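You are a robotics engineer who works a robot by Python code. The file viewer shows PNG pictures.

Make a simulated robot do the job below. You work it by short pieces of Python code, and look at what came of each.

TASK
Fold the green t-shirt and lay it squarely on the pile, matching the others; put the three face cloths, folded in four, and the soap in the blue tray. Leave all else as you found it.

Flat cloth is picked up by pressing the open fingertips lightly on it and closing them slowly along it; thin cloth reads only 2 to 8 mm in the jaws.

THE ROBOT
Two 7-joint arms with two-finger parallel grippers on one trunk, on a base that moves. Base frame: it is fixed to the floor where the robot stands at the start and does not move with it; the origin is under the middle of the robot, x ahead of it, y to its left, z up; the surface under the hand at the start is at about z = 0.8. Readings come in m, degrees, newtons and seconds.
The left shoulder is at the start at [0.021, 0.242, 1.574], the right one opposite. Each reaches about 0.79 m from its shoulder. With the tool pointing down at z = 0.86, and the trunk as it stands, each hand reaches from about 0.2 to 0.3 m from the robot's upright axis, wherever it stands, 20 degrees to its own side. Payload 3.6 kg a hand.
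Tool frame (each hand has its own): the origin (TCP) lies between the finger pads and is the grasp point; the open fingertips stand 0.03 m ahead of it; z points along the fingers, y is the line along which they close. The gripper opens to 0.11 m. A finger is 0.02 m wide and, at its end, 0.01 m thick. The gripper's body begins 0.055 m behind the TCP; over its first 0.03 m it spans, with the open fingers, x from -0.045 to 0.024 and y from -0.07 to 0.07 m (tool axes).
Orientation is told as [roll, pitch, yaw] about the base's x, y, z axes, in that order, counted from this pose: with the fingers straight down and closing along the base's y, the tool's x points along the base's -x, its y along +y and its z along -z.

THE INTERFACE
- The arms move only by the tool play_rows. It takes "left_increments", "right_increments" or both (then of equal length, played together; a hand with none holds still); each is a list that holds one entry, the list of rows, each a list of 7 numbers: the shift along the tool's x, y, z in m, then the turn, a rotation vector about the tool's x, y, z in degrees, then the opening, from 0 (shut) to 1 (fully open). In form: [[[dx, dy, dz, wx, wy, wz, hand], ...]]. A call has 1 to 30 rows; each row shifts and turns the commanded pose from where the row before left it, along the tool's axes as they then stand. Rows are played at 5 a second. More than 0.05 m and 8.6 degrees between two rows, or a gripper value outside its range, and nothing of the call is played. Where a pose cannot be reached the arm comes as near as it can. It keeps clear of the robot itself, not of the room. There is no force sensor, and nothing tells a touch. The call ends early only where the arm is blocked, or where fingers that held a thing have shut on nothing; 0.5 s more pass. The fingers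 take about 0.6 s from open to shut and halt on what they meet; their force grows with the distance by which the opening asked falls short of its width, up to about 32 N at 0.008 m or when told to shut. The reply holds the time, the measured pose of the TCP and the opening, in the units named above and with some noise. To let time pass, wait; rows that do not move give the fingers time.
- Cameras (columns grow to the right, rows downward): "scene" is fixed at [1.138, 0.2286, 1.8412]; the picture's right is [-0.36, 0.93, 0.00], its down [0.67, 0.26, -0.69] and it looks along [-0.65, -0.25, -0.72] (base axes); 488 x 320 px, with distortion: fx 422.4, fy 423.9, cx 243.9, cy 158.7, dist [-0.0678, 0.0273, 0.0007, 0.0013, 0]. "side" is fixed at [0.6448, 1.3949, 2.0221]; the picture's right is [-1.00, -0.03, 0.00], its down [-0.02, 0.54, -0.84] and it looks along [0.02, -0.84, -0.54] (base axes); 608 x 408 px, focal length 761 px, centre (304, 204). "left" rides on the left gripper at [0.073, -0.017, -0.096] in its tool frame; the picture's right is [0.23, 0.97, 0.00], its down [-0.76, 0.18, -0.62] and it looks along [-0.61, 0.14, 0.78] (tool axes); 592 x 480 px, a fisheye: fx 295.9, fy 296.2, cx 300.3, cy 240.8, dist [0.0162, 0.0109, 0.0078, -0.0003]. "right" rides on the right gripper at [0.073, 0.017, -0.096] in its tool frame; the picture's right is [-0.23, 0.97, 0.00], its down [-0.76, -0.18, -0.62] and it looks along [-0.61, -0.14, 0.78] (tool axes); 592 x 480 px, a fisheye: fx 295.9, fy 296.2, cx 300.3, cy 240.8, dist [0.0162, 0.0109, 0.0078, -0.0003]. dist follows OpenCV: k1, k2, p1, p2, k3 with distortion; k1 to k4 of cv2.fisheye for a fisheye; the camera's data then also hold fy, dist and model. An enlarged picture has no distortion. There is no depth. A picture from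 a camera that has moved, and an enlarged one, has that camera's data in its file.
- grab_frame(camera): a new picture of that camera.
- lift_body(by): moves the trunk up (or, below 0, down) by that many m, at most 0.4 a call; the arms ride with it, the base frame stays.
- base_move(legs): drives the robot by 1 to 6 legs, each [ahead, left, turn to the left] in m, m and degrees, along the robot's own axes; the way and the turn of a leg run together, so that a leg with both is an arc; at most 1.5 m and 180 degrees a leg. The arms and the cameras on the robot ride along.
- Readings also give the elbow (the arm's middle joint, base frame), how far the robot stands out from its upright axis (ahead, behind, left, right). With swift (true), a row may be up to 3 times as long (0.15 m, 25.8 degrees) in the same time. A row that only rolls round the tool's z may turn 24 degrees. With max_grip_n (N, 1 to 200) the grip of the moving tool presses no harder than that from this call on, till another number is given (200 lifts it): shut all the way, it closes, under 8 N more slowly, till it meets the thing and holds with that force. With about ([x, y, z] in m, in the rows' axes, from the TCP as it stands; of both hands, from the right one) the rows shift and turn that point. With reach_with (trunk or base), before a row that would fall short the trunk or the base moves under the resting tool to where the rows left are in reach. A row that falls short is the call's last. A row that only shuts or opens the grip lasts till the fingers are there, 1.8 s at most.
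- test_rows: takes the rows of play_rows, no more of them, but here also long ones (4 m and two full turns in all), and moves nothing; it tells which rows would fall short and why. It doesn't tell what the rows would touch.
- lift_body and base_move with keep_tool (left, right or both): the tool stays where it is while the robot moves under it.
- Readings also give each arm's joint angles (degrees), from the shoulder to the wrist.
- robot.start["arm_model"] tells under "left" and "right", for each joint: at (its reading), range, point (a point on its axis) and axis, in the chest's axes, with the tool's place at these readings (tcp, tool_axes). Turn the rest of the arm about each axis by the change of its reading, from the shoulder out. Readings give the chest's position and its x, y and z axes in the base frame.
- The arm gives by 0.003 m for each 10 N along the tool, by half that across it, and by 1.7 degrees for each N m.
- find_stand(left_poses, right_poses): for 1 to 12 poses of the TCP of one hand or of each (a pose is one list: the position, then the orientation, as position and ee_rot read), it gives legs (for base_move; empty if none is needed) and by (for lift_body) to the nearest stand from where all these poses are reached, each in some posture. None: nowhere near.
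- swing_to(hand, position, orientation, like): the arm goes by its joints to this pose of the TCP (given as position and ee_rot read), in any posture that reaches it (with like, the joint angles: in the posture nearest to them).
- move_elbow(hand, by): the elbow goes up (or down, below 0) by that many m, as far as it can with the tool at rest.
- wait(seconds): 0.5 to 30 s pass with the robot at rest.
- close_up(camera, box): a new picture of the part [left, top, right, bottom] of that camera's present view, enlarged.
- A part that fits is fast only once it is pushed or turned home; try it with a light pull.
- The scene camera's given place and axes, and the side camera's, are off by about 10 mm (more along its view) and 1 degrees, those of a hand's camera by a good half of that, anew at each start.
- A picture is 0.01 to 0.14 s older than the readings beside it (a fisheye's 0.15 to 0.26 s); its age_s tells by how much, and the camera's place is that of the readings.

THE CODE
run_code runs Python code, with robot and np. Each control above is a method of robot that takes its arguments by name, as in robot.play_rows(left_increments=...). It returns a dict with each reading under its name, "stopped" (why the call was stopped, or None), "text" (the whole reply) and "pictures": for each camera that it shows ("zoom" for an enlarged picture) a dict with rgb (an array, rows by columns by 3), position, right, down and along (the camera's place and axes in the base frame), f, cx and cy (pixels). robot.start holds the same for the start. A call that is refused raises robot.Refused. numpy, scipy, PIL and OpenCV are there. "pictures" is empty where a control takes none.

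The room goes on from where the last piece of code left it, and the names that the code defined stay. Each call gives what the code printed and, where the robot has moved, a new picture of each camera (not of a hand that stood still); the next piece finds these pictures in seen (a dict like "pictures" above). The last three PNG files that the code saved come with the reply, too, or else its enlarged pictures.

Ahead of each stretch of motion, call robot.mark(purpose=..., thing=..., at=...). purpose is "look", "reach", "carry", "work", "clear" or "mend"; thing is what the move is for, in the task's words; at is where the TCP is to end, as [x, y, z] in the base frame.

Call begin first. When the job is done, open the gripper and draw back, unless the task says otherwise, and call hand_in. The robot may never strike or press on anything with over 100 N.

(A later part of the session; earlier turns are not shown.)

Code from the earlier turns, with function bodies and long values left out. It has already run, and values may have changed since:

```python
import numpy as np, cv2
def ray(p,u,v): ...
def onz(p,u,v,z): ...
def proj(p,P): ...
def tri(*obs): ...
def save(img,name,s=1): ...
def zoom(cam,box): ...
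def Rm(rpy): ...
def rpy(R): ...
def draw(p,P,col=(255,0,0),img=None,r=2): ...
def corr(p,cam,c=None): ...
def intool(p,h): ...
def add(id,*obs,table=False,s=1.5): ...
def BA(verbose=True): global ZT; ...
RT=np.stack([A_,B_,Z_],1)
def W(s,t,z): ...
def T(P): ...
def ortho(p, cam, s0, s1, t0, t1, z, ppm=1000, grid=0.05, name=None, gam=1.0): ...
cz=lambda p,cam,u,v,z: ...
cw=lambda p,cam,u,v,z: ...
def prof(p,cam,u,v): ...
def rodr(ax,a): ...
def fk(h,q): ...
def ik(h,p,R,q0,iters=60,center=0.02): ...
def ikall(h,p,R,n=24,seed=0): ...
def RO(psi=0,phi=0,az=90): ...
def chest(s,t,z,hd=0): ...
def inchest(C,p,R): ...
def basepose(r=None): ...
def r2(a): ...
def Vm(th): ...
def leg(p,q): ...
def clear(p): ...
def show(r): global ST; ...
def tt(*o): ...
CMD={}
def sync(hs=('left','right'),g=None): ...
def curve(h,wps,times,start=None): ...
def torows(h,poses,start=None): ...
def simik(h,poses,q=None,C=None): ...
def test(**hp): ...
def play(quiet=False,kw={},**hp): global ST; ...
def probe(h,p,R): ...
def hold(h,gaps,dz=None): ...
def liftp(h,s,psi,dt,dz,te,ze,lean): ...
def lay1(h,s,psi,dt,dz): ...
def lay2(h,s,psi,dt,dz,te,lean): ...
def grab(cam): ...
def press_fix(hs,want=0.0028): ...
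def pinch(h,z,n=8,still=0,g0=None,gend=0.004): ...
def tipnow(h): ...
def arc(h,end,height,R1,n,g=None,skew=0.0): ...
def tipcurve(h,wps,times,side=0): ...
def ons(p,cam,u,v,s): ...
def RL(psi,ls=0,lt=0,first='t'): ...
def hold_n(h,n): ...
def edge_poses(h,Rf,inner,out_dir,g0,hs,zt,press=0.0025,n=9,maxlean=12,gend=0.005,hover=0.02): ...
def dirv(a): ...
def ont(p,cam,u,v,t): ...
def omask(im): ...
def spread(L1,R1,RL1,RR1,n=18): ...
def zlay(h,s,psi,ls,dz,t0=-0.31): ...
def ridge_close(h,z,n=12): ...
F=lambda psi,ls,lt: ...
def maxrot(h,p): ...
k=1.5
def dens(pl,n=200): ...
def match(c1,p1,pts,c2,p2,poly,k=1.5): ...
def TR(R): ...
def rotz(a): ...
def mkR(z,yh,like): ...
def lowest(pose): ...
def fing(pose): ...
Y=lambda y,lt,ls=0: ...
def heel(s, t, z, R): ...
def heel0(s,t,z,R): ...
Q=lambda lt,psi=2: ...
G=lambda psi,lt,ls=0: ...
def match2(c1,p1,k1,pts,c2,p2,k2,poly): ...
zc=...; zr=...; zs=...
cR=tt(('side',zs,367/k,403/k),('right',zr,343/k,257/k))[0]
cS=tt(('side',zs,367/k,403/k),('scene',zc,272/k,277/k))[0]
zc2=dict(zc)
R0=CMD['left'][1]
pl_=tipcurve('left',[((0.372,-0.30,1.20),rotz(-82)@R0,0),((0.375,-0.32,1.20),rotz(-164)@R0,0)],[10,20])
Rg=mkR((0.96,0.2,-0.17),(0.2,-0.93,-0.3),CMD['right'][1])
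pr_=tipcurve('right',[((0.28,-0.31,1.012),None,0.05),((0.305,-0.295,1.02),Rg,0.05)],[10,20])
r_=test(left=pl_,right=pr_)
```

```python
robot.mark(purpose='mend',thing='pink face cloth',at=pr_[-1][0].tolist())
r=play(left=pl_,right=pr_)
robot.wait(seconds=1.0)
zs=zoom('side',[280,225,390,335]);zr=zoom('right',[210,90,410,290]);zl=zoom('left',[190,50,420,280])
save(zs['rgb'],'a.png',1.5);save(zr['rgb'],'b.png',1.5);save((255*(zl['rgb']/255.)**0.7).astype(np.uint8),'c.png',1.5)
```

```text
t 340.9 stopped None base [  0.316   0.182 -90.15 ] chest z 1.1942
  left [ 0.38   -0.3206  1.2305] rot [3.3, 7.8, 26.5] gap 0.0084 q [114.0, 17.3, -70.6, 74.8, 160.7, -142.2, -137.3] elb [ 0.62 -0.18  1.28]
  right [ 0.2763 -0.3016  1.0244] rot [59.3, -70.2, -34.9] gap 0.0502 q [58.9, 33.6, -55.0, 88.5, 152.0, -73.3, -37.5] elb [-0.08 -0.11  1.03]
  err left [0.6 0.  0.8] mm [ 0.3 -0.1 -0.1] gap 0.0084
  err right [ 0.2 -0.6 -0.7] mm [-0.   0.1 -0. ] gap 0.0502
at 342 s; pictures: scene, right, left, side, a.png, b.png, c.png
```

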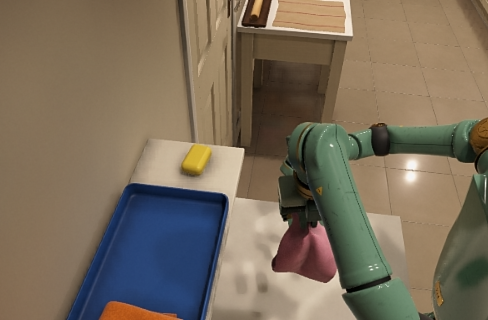

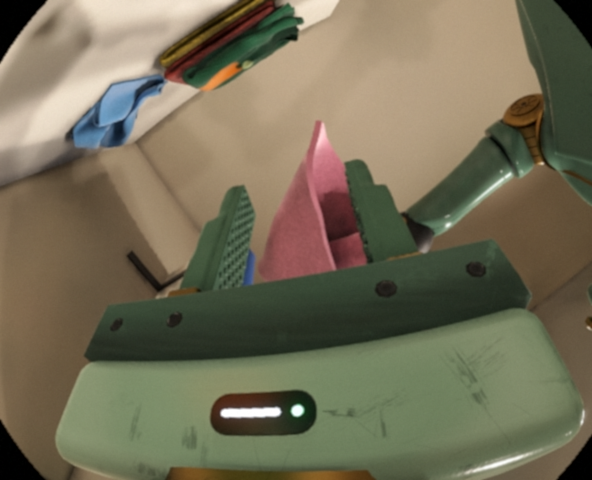

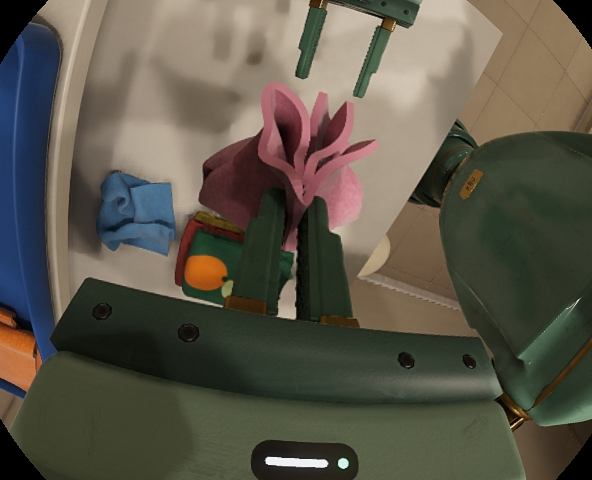

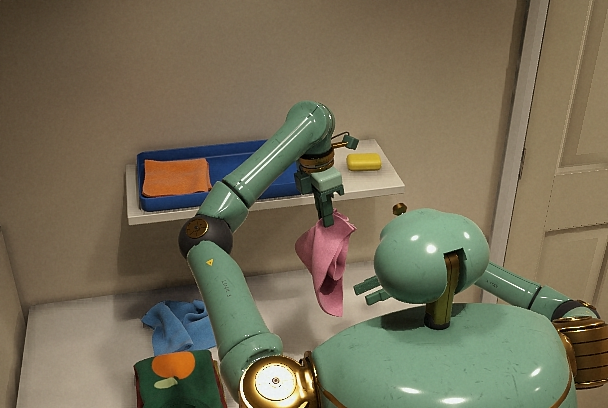

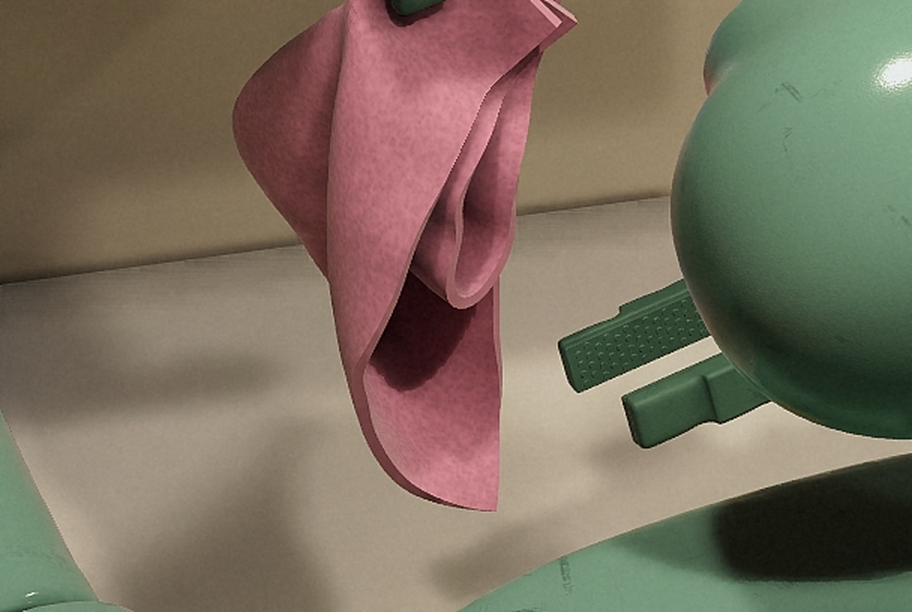

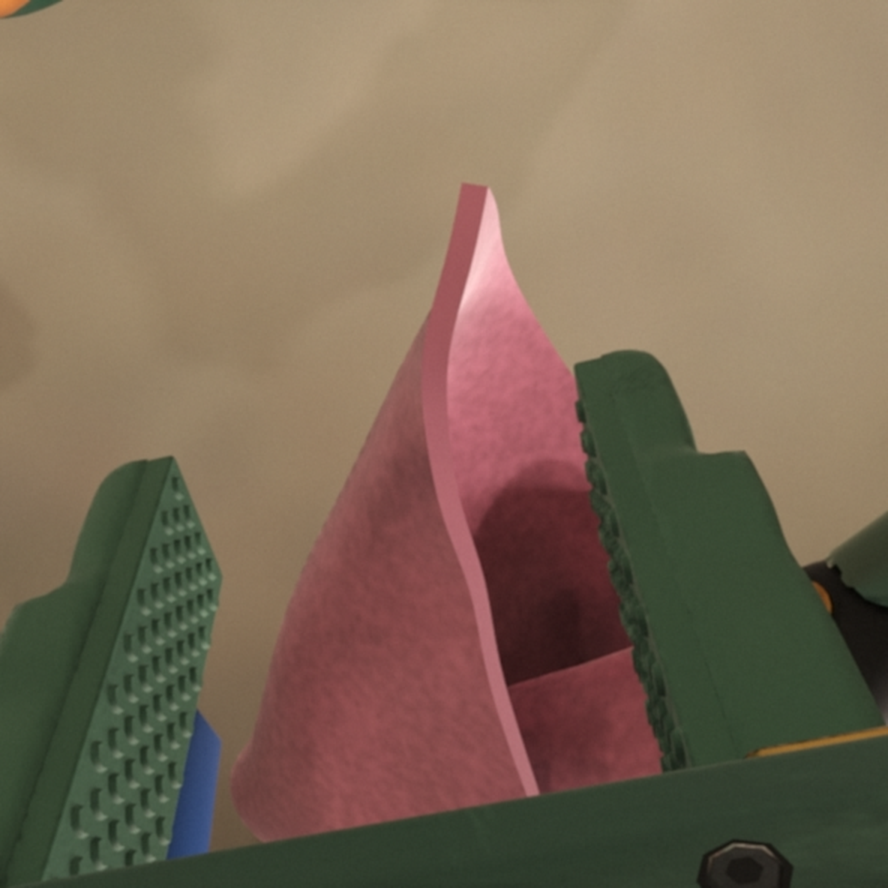

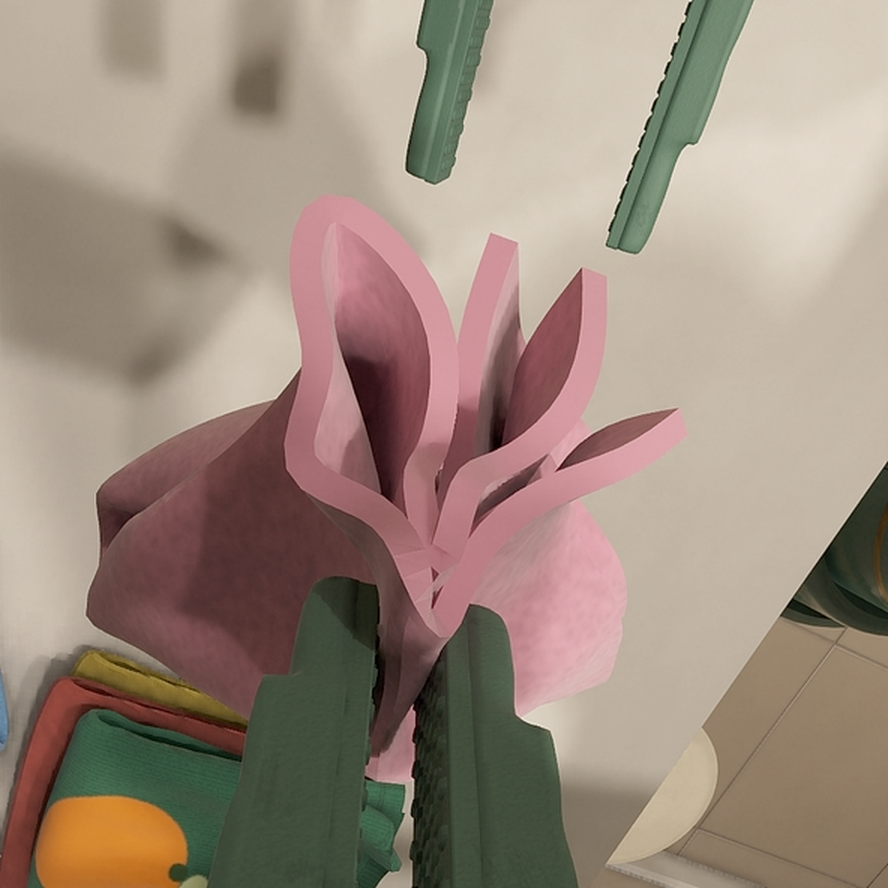

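```python
c,res=tt(('side',zs,497/k,511/k),('right',zr,488/k,187/k));print(c,res)
Rt_=TR(CMD['right'][1]);tp=tipnow('right');print('corner in tool',Rt_.T@(c-tp))
print('end edge');match2('side',zs,k,[(498,480),(499,450),(500,400),(498,340)],'right',zr,k,[(488,187),(470,260),(450,350),(450,450),(475,550),(510,690),(538,795)])
print('side edge');match2('side',zs,k,[(450,504),(420,494),(390,470),(372,430)],'right',zr,k,[(488,187),(503,255),(530,310),(572,372)])
```

```text
[ 0.3526 -0.2604  1.0007] [0.0003, 0.0003]
corner in tool [0.0165 0.0202 0.0562]
end edge
(498, 480) [  0.     470.4407 258.2127] [ 0.3503 -0.2682  1.0083]
(499, 450) [  0.0002 454.4884 329.802 ] [ 0.3481 -0.2758  1.016 ]
(500, 400) [  0.0002 450.     444.5666] [ 0.3456 -0.2857  1.0312]
(498, 340) [  0.0002 481.7188 576.8751] [ 0.3452 -0.2923  1.0541]
side edge
(450, 504) [  0.     494.7053 217.3973] [ 0.3708 -0.2594  1.0079]
(420, 494) [  0.     501.7831 249.4834] [ 0.3823 -0.2593  1.0149]
(390, 470) [  0.     528.7072 307.3666] [ 0.394  -0.2584  1.0291]
(372, 430) [  0.0032 572.     372.    ] [ 0.4013 -0.2567  1.0484]
at 342 s; pictures: none, as the robot has not moved
```

```python
zd=np.array([0.94,0.04,0.33]);zd/=np.linalg.norm(zd)
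Rg=mkR(zd,(0.28,-0.80,-0.53),CMD['right'][1])
grip=c+0.024*np.array([0.9,0.03,0.43])+0.013*np.array([-0.25,-0.65,0.72])
pr_=tipcurve('right',[(tuple(grip-0.045*zd),Rg,0.044),(tuple(grip),None,0.036)],[6,11])
print(grip,maxrot('right',pr_),lowest(pr_[-1]));r_=test(right=pr_);simik('right',pr_)
if 'every row' in r_['text']:
    robot.mark(purpose='mend',thing='pink face cloth',at=pr_[-1][0].tolist())
    r=play(right=pr_)
    zs=zoom('side',[290,255,380,335]);zr=zoom('right',[210,110,390,290])
    save(zs['rgb'],'a.png',1.5);save(zr['rgb'],'b.png',1.5)
```

```text
[ 0.371  -0.2681  1.0204] (np.float64(0.0121), np.float64(5.87)) (np.float64(0.925), array([ 0.27 , -0.23 ,  0.923]))
every row is in reach
    right 2 [ 0.283 -0.287  1.01 ] [ 42.  26. -39.  88. 152. -76. -34.] err 0.000 0.0 elb [-0.05 -0.07  0.96] wr [ 0.1  -0.31  0.99]
    right 5 [ 0.3   -0.271  0.996] [ 27.  14. -26.  88. 150. -78. -30.] err 0.000 0.0 elb [ 0.01 -0.01  0.91] wr [ 0.12 -0.28  0.93]
    right 8 [ 0.33  -0.27   1.005] [ 26.   7. -23.  89. 141. -79. -26.] err 0.000 0.0 elb [ 0.05 -0.01  0.9 ] wr [ 0.15 -0.28  0.94]
    right 10 [ 0.343 -0.269  1.01 ] [ 26.   4. -22.  89. 138. -79. -24.] err 0.000 0.0 elb [ 0.06 -0.01  0.9 ] wr [ 0.16 -0.28  0.95]
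t 344.4 stopped None base [  0.316   0.182 -90.15 ] chest z 1.1938
  left [ 0.3801 -0.3205  1.2305] rot [3.3, 7.8, 26.6] gap 0.0084 q [114.1, 17.3, -70.6, 74.9, 160.8, -142.2, -137.1] elb [ 0.62 -0.18  1.28]
  right [ 0.3432 -0.2691  1.0097] rot [120.9, -50.1, -98.0] gap 0.0372 q [29.3, 10.6, -30.2, 89.5, 144.5, -70.8, -31.0] elb [ 0.03 -0.02  0.91]
  err right [ 0.5  0.2 -0.8] mm [0.  0.1 0.1] gap 0.0372
at 345 s; pictures: scene, right, side, a.png, b.png
```

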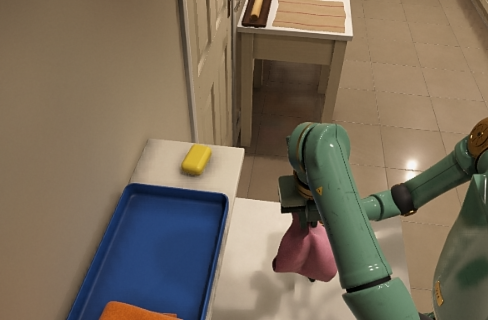

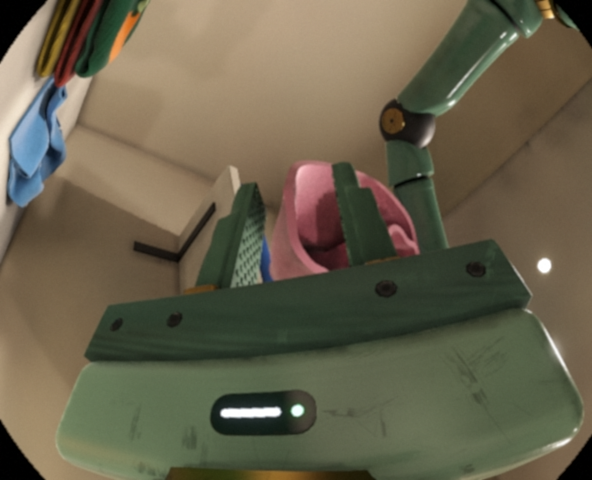

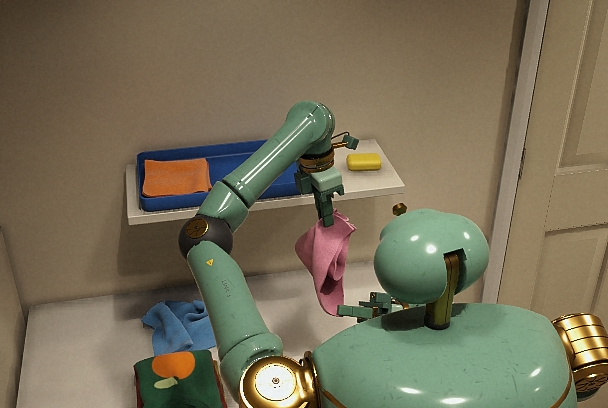

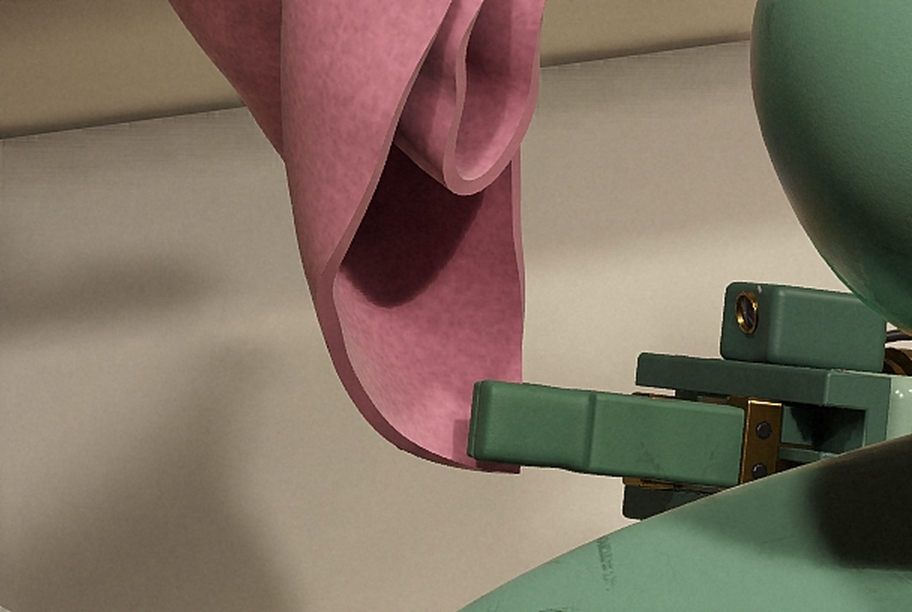

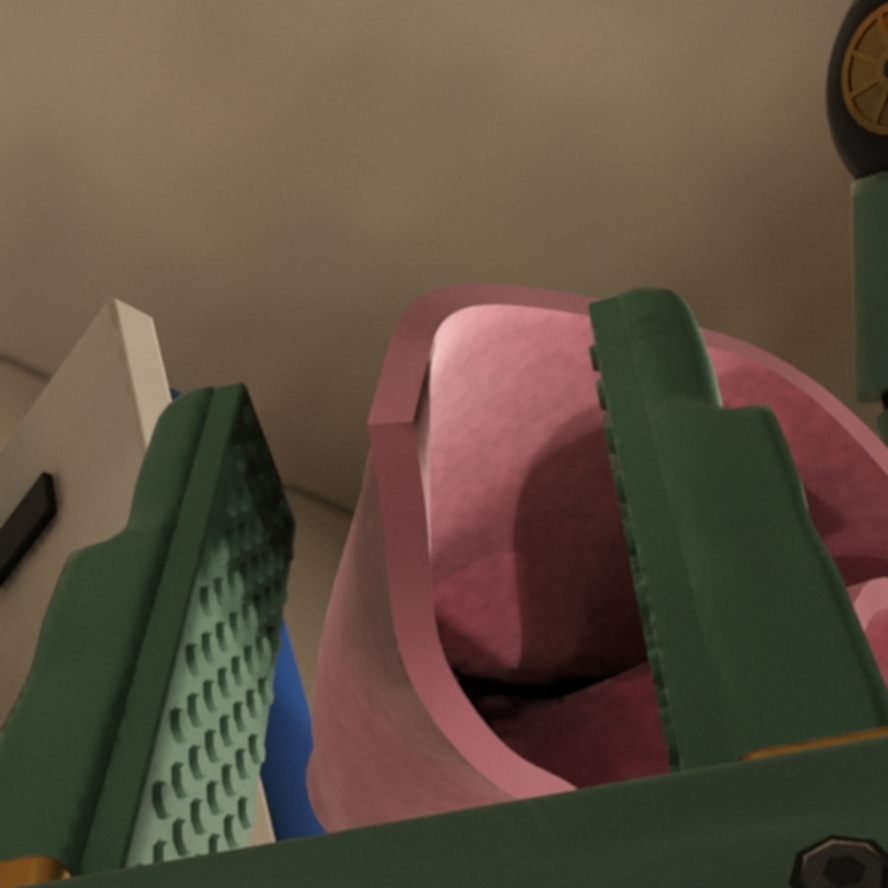

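```python
Rt_=TR(CMD['right'][1]);tp=tipnow('right')
g1=tp+Rt_@np.array([-0.002,-0.002,0.007])
pr_=tipcurve('right',[(tuple(g1),None,0.024),(tuple(g1),None,0.0)],[2,5])
robot.mark(purpose='mend',thing='pink face cloth',at=pr_[-1][0].tolist())
r=play(right=pr_+[pr_[-1]])
zs=zoom('side',[290,255,380,335]);save(zs['rgb'],'a.png',1)
```

```text
t 346.4 stopped None base [  0.316   0.182 -90.15 ] chest z 1.1938
  left [ 0.3801 -0.3204  1.2305] rot [3.3, 7.8, 26.6] gap 0.0084 q [114.1, 17.3, -70.6, 74.9, 160.8, -142.2, -137.1] elb [ 0.62 -0.18  1.28]
  right [ 0.3494 -0.2719  1.0121] rot [120.9, -50.0, -98.0] gap 0.0031 q [30.0, 9.7, -30.6, 88.8, 143.9, -70.3, -31.0] elb [ 0.03 -0.03  0.91]
  err right [ 0.2 -0.1 -1.1] mm [0.1 0.1 0.1] gap 0.0031
at 347 s; pictures: scene, right, side, a.png
```

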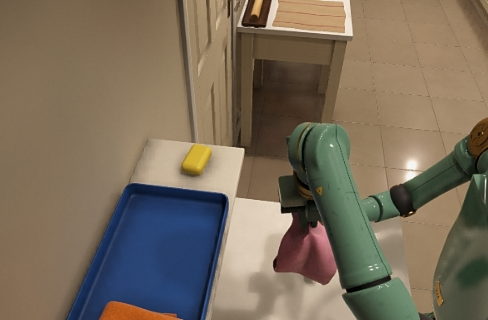

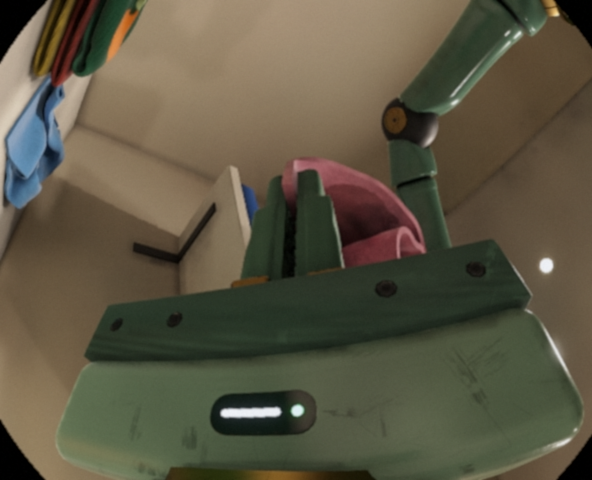

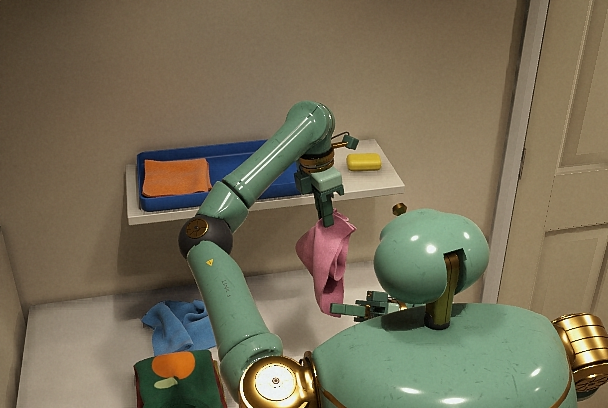

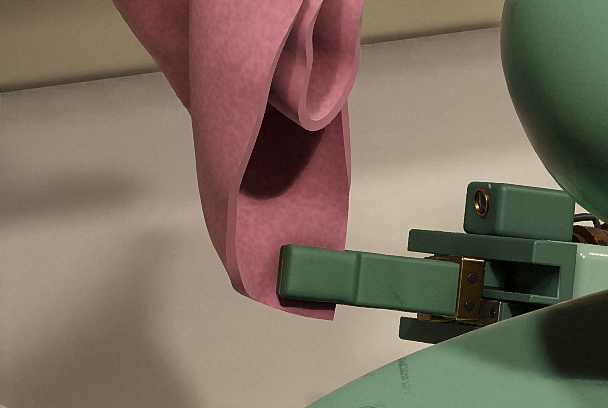

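```python
R0=CMD['left'][1]
pl_=tipcurve('left',[((0.425,-0.31,1.11),G(-205,5,4),0),((0.44,-0.305,1.09),G(-185,5,8),0.05),((0.46,-0.30,1.09),G(-135,3,28),0.05),((0.455,-0.295,1.04),G(-98,0,55),None),((0.44,-0.29,1.0),G(-90,0,75),None)],[10,13,21,28,33])
pr_=tipcurve('right',[((0.29,-0.29,1.13),F(90,-62,5),0),((0.27,-0.29,1.165),F(90,-50,9),0),((0.25,-0.29,1.20),F(90,-25,18),0)],[10,13,21])
pr_+= [pr_[-1]]*(len(pl_)-len(pr_))
print(maxrot('left',pl_),maxrot('right',pr_))
print([np.linalg.norm(a[0]+0.03*a[1][:,2]-b[0]-0.03*b[1][:,2]).round(3) for a,b in zip(pl_[:14],pr_)])
test(left=pl_[:30],right=pr_[:30]);simik('left',pl_);simik('right',pr_[:22]);print(lowest(pl_[-1]))
```

```text
(np.float64(0.0137), np.float64(6.8)) (np.float64(0.0202), np.float64(6.19))
[np.float64(0.18), np.float64(0.169), np.float64(0.154), np.float64(0.136), np.float64(0.119), np.float64(0.108), np.float64(0.104), np.float64(0.11), np.float64(0.123), np.float64(0.138), np.float64(0.155), np.float64(0.173), np.float64(0.186), np.float64(0.196)]
every row is in reach
    left 2 [ 0.387 -0.318  1.215] [ 116.   21.  -77.   81.  155. -131. -129.] err 0.000 0.0 elb [ 0.64 -0.18  1.29] wr [ 0.41 -0.31  1.4 ]
    left 5 [ 0.404 -0.314  1.182] [ 116.   26.  -82.   89.  148. -123. -117.] err 0.000 0.0 elb [ 0.67 -0.17  1.28] wr [ 0.43 -0.3   1.37]
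    left 8 [ 0.422 -0.309  1.148] [ 115.   31.  -86.   96.  142. -116. -104.] err 0.000 0.0 elb [ 0.69 -0.16  1.28] wr [ 0.44 -0.29  1.34]
    left 11 [ 0.439 -0.304  1.123] [ 114.   36.  -89.  101.  138. -109.  -90.] err 0.000 0.0 elb [ 0.71 -0.15  1.27] wr [ 0.46 -0.29  1.31]
    left 14 [ 0.454 -0.302  1.119] [ 112.   41.  -88.  102.  139. -104.  -77.] err 0.000 0.0 elb [ 0.74 -0.14  1.26] wr [ 0.5  -0.29  1.3 ]
    left 17 [ 0.467 -0.301  1.118] [110.  46. -86. 103. 140. -98. -66.] err 0.000 0.0 elb [ 0.76 -0.12  1.24] wr [ 0.53 -0.3   1.3 ]
    left 20 [ 0.474 -0.299  1.116] [106.  51. -83. 106. 139. -91. -53.] err 0.000 0.0 elb [ 0.78 -0.11  1.22] wr [ 0.56 -0.29  1.28]
    left 23 [ 0.478 -0.298  1.099] [ 97.  55. -78. 104. 143. -84. -48.] err 0.000 0.0 elb [ 0.79 -0.09  1.19] wr [ 0.6  -0.3   1.25]
    left 26 [ 0.48  -0.296  1.067] [ 84.  59. -72. 105. 144. -74. -46.] err 0.000 0.0 elb [ 0.81 -0.07  1.15] wr [ 0.63 -0.3   1.19]
    left 29 [ 0.476 -0.293  1.034] [ 67.  59. -63. 103. 148. -67. -52.] err 0.000 0.0 elb [ 0.81 -0.06  1.11] wr [ 0.64 -0.29  1.12]
    left 32 [ 0.469 -0.29   1.008] [ 50.  55. -49. 100. 153. -67. -58.] err 0.000 0.0 elb [ 0.8  -0.04  1.06] wr [ 0.65 -0.29  1.06]
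    right 2 [ 0.334 -0.277  1.037] [ 36.  14. -30.  96. 131. -73. -23.] err 0.000 0.0 elb [ 0.01 -0.05  0.93] wr [ 0.14 -0.29  1.02]
    right 5 [ 0.302 -0.285  1.081] [ 46.  22. -30. 103. 125. -79. -14.] err 0.000 0.0 elb [-0.03 -0.09  0.97] wr [ 0.11 -0.3   1.11]
    right 8 [ 0.271 -0.289  1.13 ] [ 59.  29. -32. 108. 123. -87.  -6.] err 0.000 0.0 elb [-0.06 -0.12  1.03] wr [ 0.1  -0.29  1.21]
    right 11 [ 0.251 -0.288  1.173] [ 73.  33. -38. 109. 126. -95.   2.] err 0.000 0.0 elb [-0.08 -0.14  1.1 ] wr [ 0.1  -0.27  1.28]
    right 14 [ 0.242 -0.286  1.199] [  86.   35.  -45.  108.  129. -101.    9.] err 0.000 0.0 elb [-0.09 -0.15  1.15] wr [ 0.11 -0.26  1.33]
    right 17 [ 0.237 -0.284  1.218] [  97.   35.  -53.  108.  131. -106.   14.] err 0.000 0.0 elb [-0.09 -0.16  1.2 ] wr [ 0.13 -0.24  1.37]
    right 20 [ 0.237 -0.282  1.226] [ 106.   34.  -62.  107.  132. -110.   18.] err 0.000 0.0 elb [-0.08 -0.16  1.24] wr [ 0.16 -0.23  1.39]
    right 21 [ 0.237 -0.282  1.226] [ 107.   34.  -63.  107.  132. -109.   17.] err 0.000 0.0 elb [-0.08 -0.15  1.25] wr [ 0.16 -0.23  1.39]
(np.float64(0.999), array([ 0.581, -0.29 ,  0.962]))
at 347 s; pictures: scene, side
```

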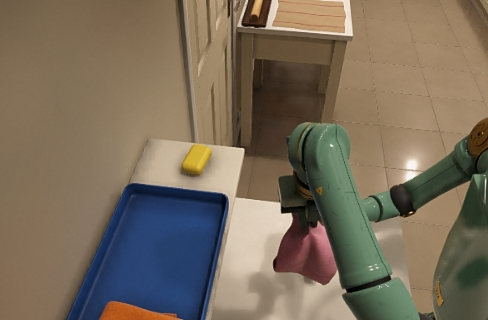

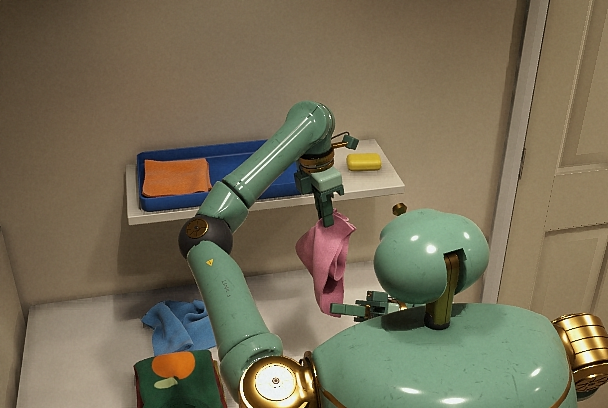

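```python
pl_=tipcurve('left',[((0.425,-0.31,1.11),G(-205,5,4),0),((0.435,-0.305,1.095),G(-185,5,8),0.05),((0.46,-0.30,1.09),G(-135,3,28),0.05),((0.455,-0.295,1.04),G(-98,0,55),None),((0.44,-0.29,1.0),G(-90,0,75),None)],[9,12,20,26,30])
pr_=tipcurve('right',[((0.29,-0.29,1.125),F(90,-62,5),0),((0.277,-0.29,1.155),F(90,-52,9),0),((0.25,-0.29,1.20),F(90,-25,18),0)],[9,12,21])
pr_+= [pr_[-1]]*(len(pl_)-len(pr_))
print(maxrot('left',pl_),maxrot('right',pr_));r_=test(left=pl_,right=pr_)
if 'every row' in r_['text']:
    robot.mark(purpose='mend',thing='pink face cloth',at=pr_[-1][0].tolist())
    r=play(left=pl_,right=pr_)
    robot.wait(seconds=0.8)
    zs=zoom('side',[310,215,440,345]);zl=zoom('left',[190,80,410,300]);zc=zoom('scene',[250,150,380,300])
    save(zs['rgb'],'a.png',1.5);save(zl['rgb'],'b.png',1.5);save((255*(zc['rgb']/255.)**0.7).astype(np.uint8),'c.png',2)
```

```text
(np.float64(0.0161), np.float64(7.87)) (np.float64(0.022), np.float64(6.87))
every row is in reach
t 353.2 stopped None base [  0.316   0.182 -90.15 ] chest z 1.1947
  left [ 0.4697 -0.2901  1.0087] rot [-0.7, -74.9, -165.3] gap 0.0499 q [62.1, 58.9, -66.6, 99.7, 162.1, -60.8, -67.9] elb [ 0.81 -0.05  1.09]
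  right [ 0.2378 -0.283   1.2253] rot [-19.7, -23.8, 22.4] gap 0.0029 q [104.6, 33.3, -59.7, 107.3, 132.0, -111.7, 18.9] elb [-0.08 -0.16  1.24]
  err left [ 0.7 -0.1  0.9] mm [ 0.2 -0.1 -0.1] gap 0.0499
  err right [ 0.5 -1.4 -0.6] mm [ 0.  -0.1  0.1] gap 0.0029
at 355 s; pictures: scene, right, left, side, a.png, b.png, c.png
```

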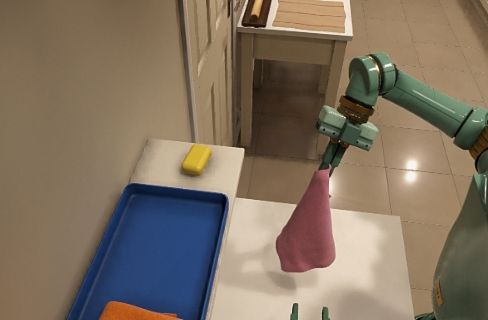

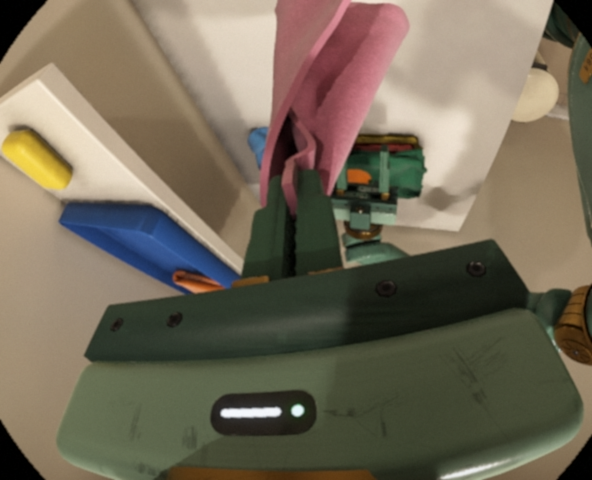

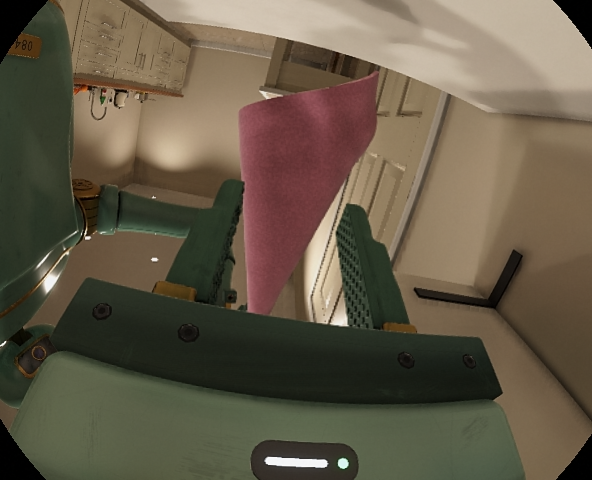

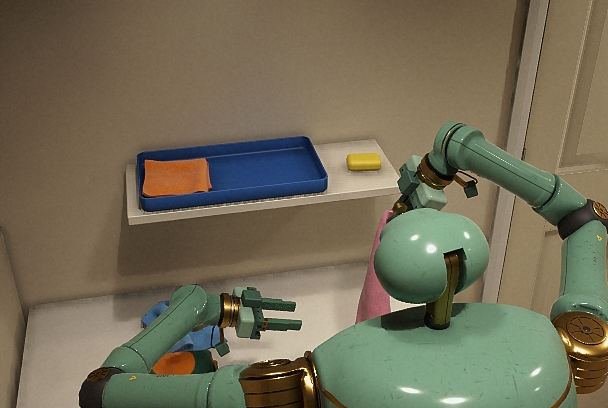

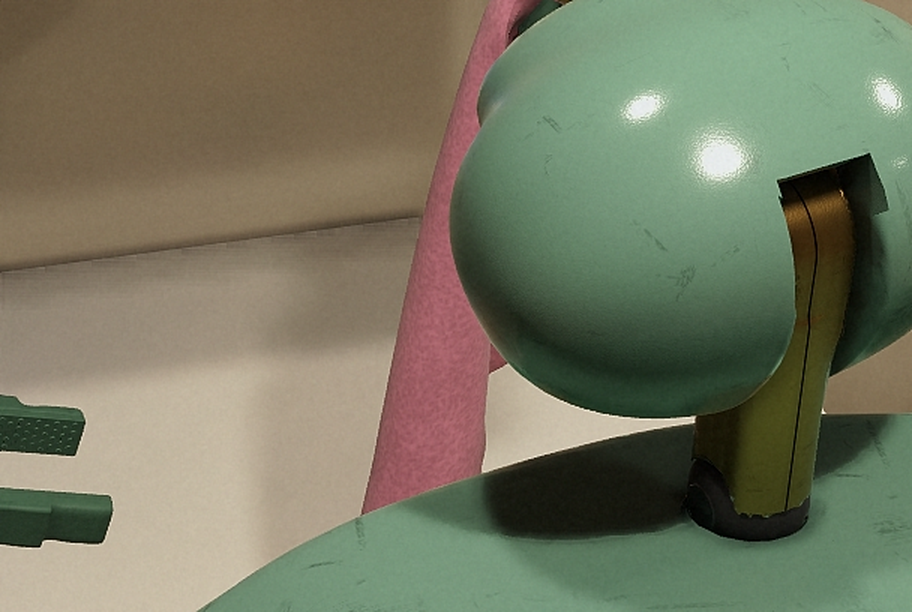

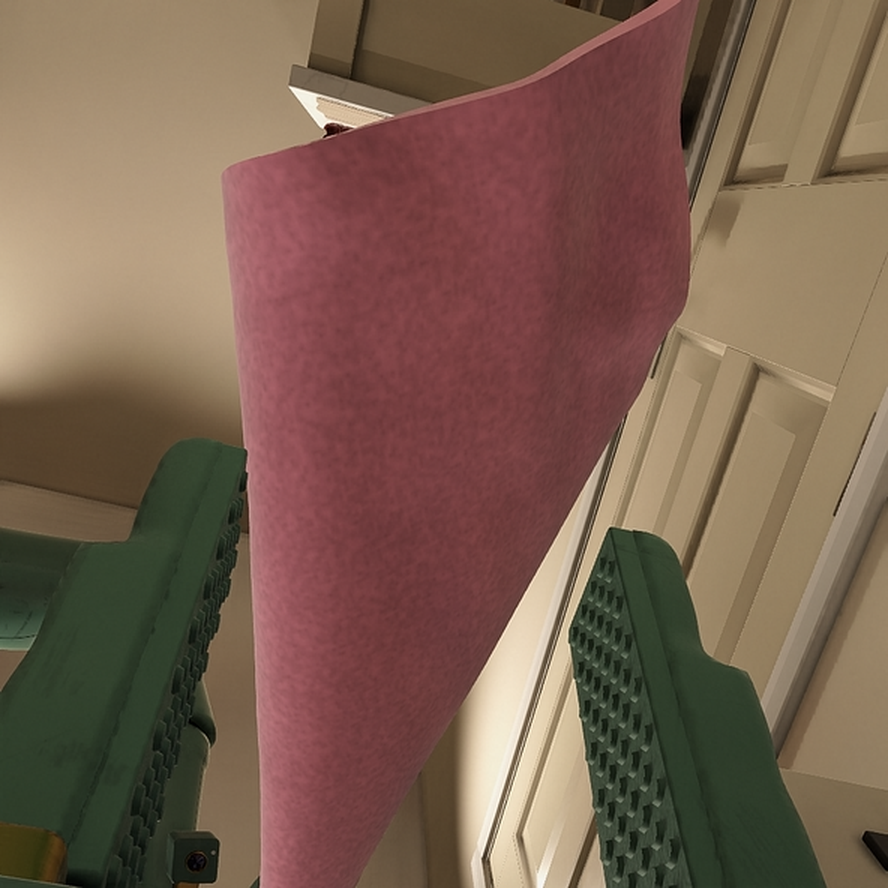

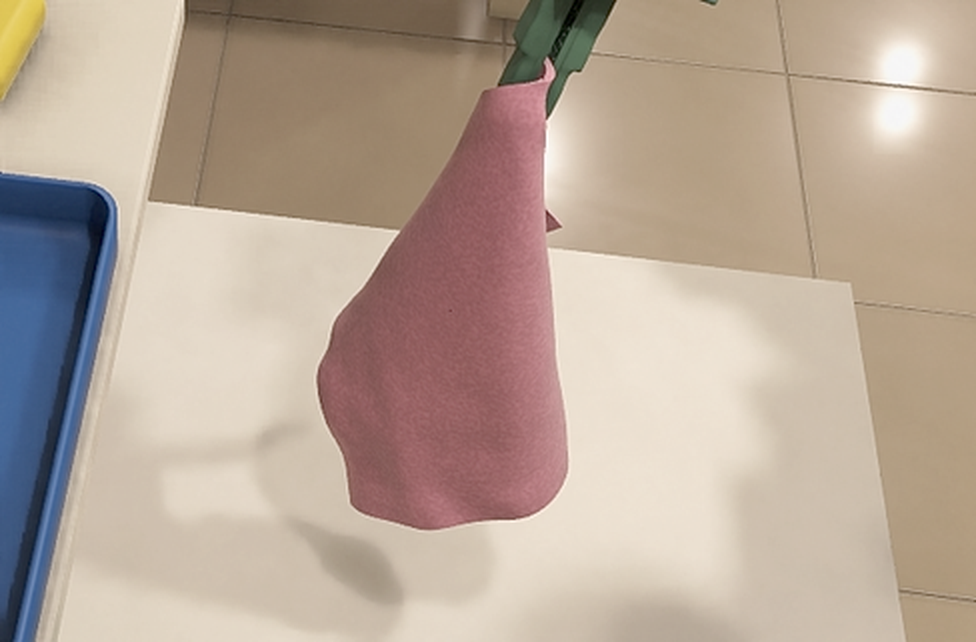

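```python
zr=zoom('right',[190,0,450,260]);save(zr['rgb'],'a.png',1.5)
pr=grab('right');save(pr['rgb'],'b.png',2)
pl=grab('left')
print(tt(('scene',zc,560/2,228/2),('left',zl,328/k,125/k)))
```

```text
(array([ 0.0905, -0.2384,  0.9262]), [0.0083, 0.0083])
at 358 s; pictures: a.png, b.png
```

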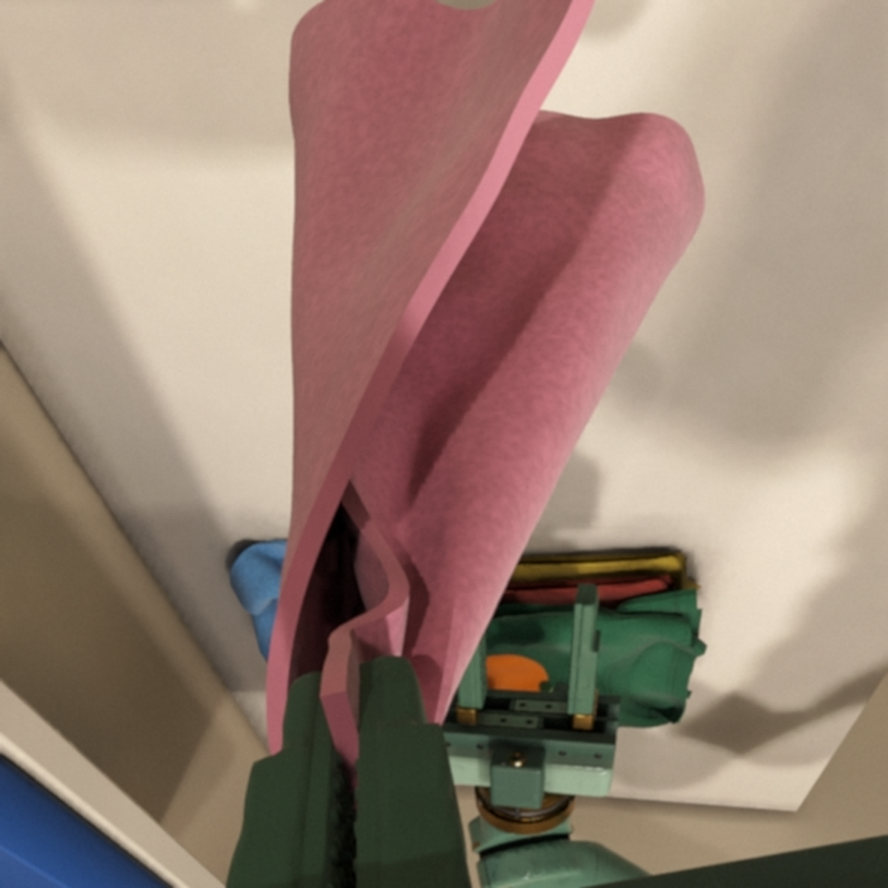

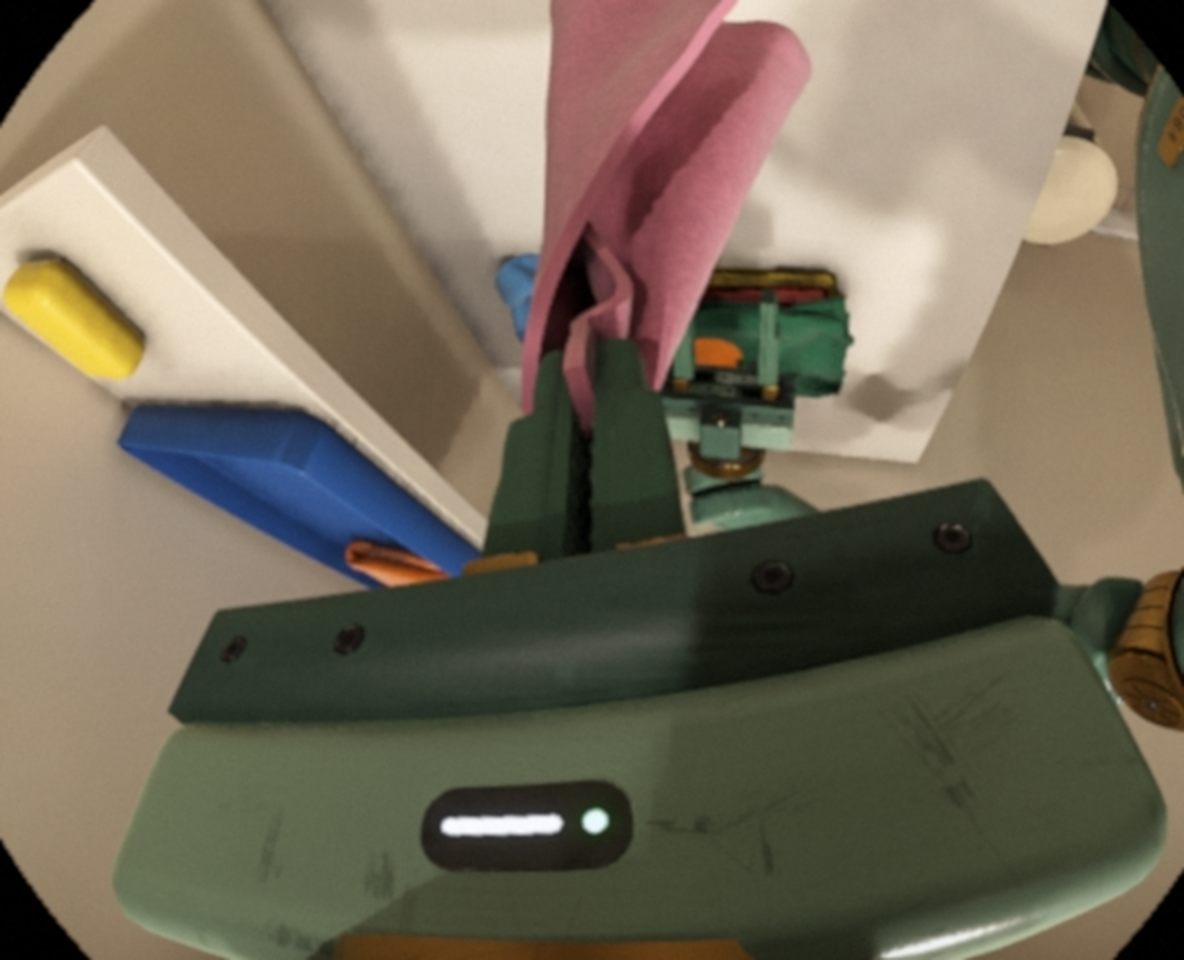

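```python
pr_=tipcurve('right',[((0.215,-0.29,1.205),F(90,42,8),0)],[12])
print(maxrot('right',pr_));r_=test(right=pr_);simik('right',pr_)
```

```text
(np.float64(0.0024), np.float64(5.64))
right hand would fall short: row 10, 11, 12 (row 10: joint 5 at its end (1 is at the shoulder); short by 0.002 m and 3.0 degrees; another posture of the arm reaches the last pose; with reach_with the robot looks for a place from which the rows are in reach)
    right 2 [ 0.24  -0.282  1.229] [ 120.   27.  -76.  100.  142. -120.   24.] err 0.000 0.0 elb [-0.05 -0.15  1.31] wr [ 0.21 -0.23  1.41]
    right 5 [ 0.237 -0.283  1.231] [ 133.   19.  -93.   92.  153. -127.   26.] err 0.000 0.0 elb [-0.   -0.14  1.36] wr [ 0.26 -0.24  1.41]
    right 8 [ 0.233 -0.285  1.231] [ 141.    8. -108.   84.  163. -133.   26.] err 0.000 0.0 elb [ 0.06 -0.12  1.4 ] wr [ 0.31 -0.25  1.4 ]
    right 9 [ 0.233 -0.286  1.23 ] [ 144.    3. -114.   82.  164. -134.   24.] err 0.009 2.9 elb [ 0.08 -0.11  1.41] wr [ 0.33 -0.26  1.39]
    right 10 [ 0.234 -0.286  1.229] [ 147.   -2. -120.   79.  164. -135.   22.] err 0.021 6.6 elb [ 0.11 -0.1   1.42] wr [ 0.35 -0.26  1.38]
    right 11 [ 0.235 -0.287  1.227] [ 149.   -7. -126.   76.  164. -136.   20.] err 0.034 10.8 elb [ 0.13 -0.1   1.42] wr [ 0.36 -0.27  1.37]
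at 360 s; pictures: scene, side
```

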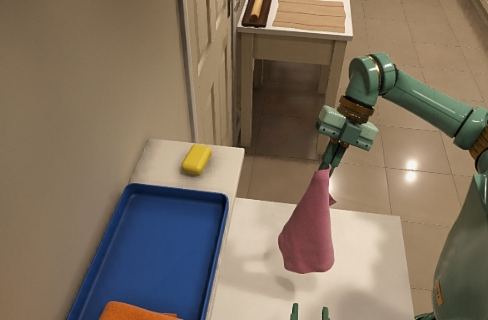

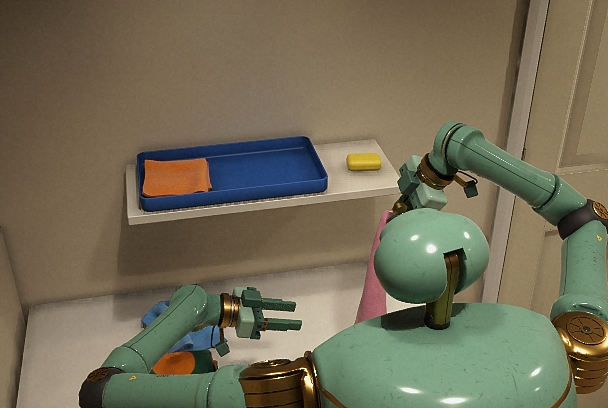

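```python
for s_,t_,R_ in [(0.20,-0.31,F(90,40,22)),(0.19,-0.33,F(90,42,28)),(0.22,-0.31,RO(115,42,30)),(0.17,-0.31,F(90,42,15))]:
    pr_=tipcurve('right',[((s_,t_,1.20),R_,0)],[12])
    print(s_,t_,maxrot('right',pr_));r_=test(right=pr_)
zc=zoom('scene',[250,150,380,300]);save((255*(zc['rgb']/255.)**0.7).astype(np.uint8),'c.png',2)
zr=zoom('right',[190,0,450,260]);save(zr['rgb'],'a.png',1.5)
```

```text
0.2 -0.31 (np.float64(0.0043), np.float64(5.43))
every row is in reach
0.19 -0.33 (np.float64(0.0067), np.float64(5.64))
every row is in reach
0.22 -0.31 (np.float64(0.0026), np.float64(5.67))
every row is in reach
0.17 -0.31 (np.float64(0.0076), np.float64(5.59))
every row is in reach
at 360 s; pictures: scene, side, c.png, a.png
```

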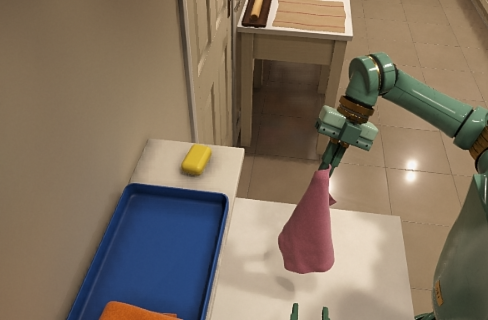

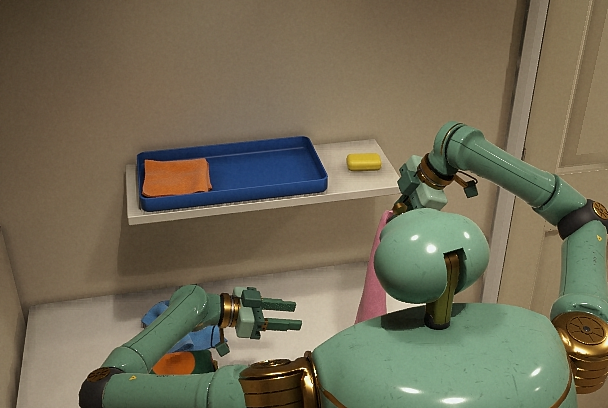

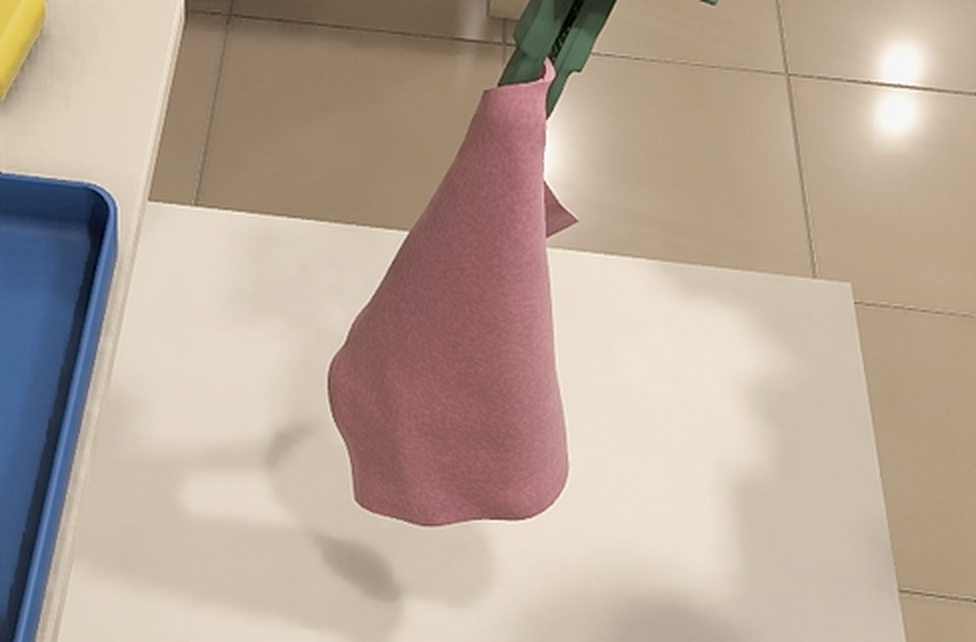

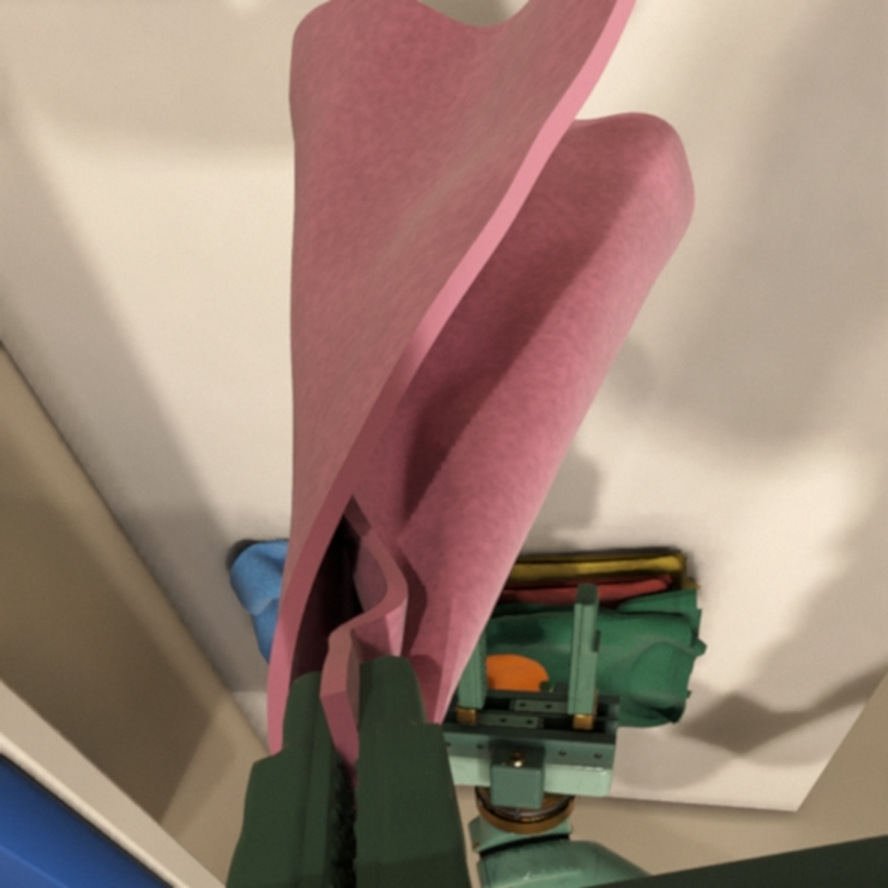

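```python
best=None
for s_,t_,R_ in [(0.17,-0.29,F(90,44,4)),(0.15,-0.30,F(90,44,6)),(0.16,-0.30,F(90,42,10)),(0.17,-0.31,F(90,42,15))]:
    pr_=tipcurve('right',[((s_,t_,1.195),R_,0)],[10])
    r_=test(right=pr_)
    if 'every row' in r_['text']: best=pr_;break
print(s_,t_,maxrot('right',best))
robot.mark(purpose='mend',thing='pink face cloth',at=best[-1][0].tolist())
r=play(right=best);robot.wait(seconds=1.5)
zc=zoom('scene',[250,130,380,280]);save((255*(zc['rgb']/255.)**0.7).astype(np.uint8),'c.png',2)
pl=grab('left');save(pl['rgb'],'a.png',1.5)
```

```text
right hand would fall short: row 9, 10 (row 9: joint 5 at its end (1 is at the shoulder); short by 0.002 m and 7.0 degrees; another posture of the arm reaches the last pose; with reach_with the robot looks for a place from which the rows are in reach)
right hand would fall short: row 10 (row 10: joint 5 at its end (1 is at the shoulder); short by 0.002 m and 6.0 degrees; another posture of the arm reaches the last pose; with reach_with the robot looks for a place from which the rows are in reach)
every row is in reach
0.16 -0.3 (np.float64(0.0102), np.float64(6.74))
t 362.5 stopped None base [  0.316   0.182 -90.15 ] chest z 1.1939
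  left [ 0.4707 -0.2889  1.0089] rot [-0.7, -74.9, -165.3] gap 0.0499 q [62.1, 59.1, -66.6, 100.0, 162.2, -60.7, -67.9] elb [ 0.81 -0.05  1.09]
  right [ 0.1812 -0.2968  1.2171] rot [-13.7, 41.1, 5.3] gap 0.0029 q [148.5, 2.4, -126.7, 86.2, 163.6, -130.3, 18.4] elb [ 0.08 -0.1   1.42]
  err right [ 1.2 -0.7  0.1] mm [-0.3 -0.1  0.3] gap 0.0029
at 365 s; pictures: scene, right, side, c.png, a.png
```

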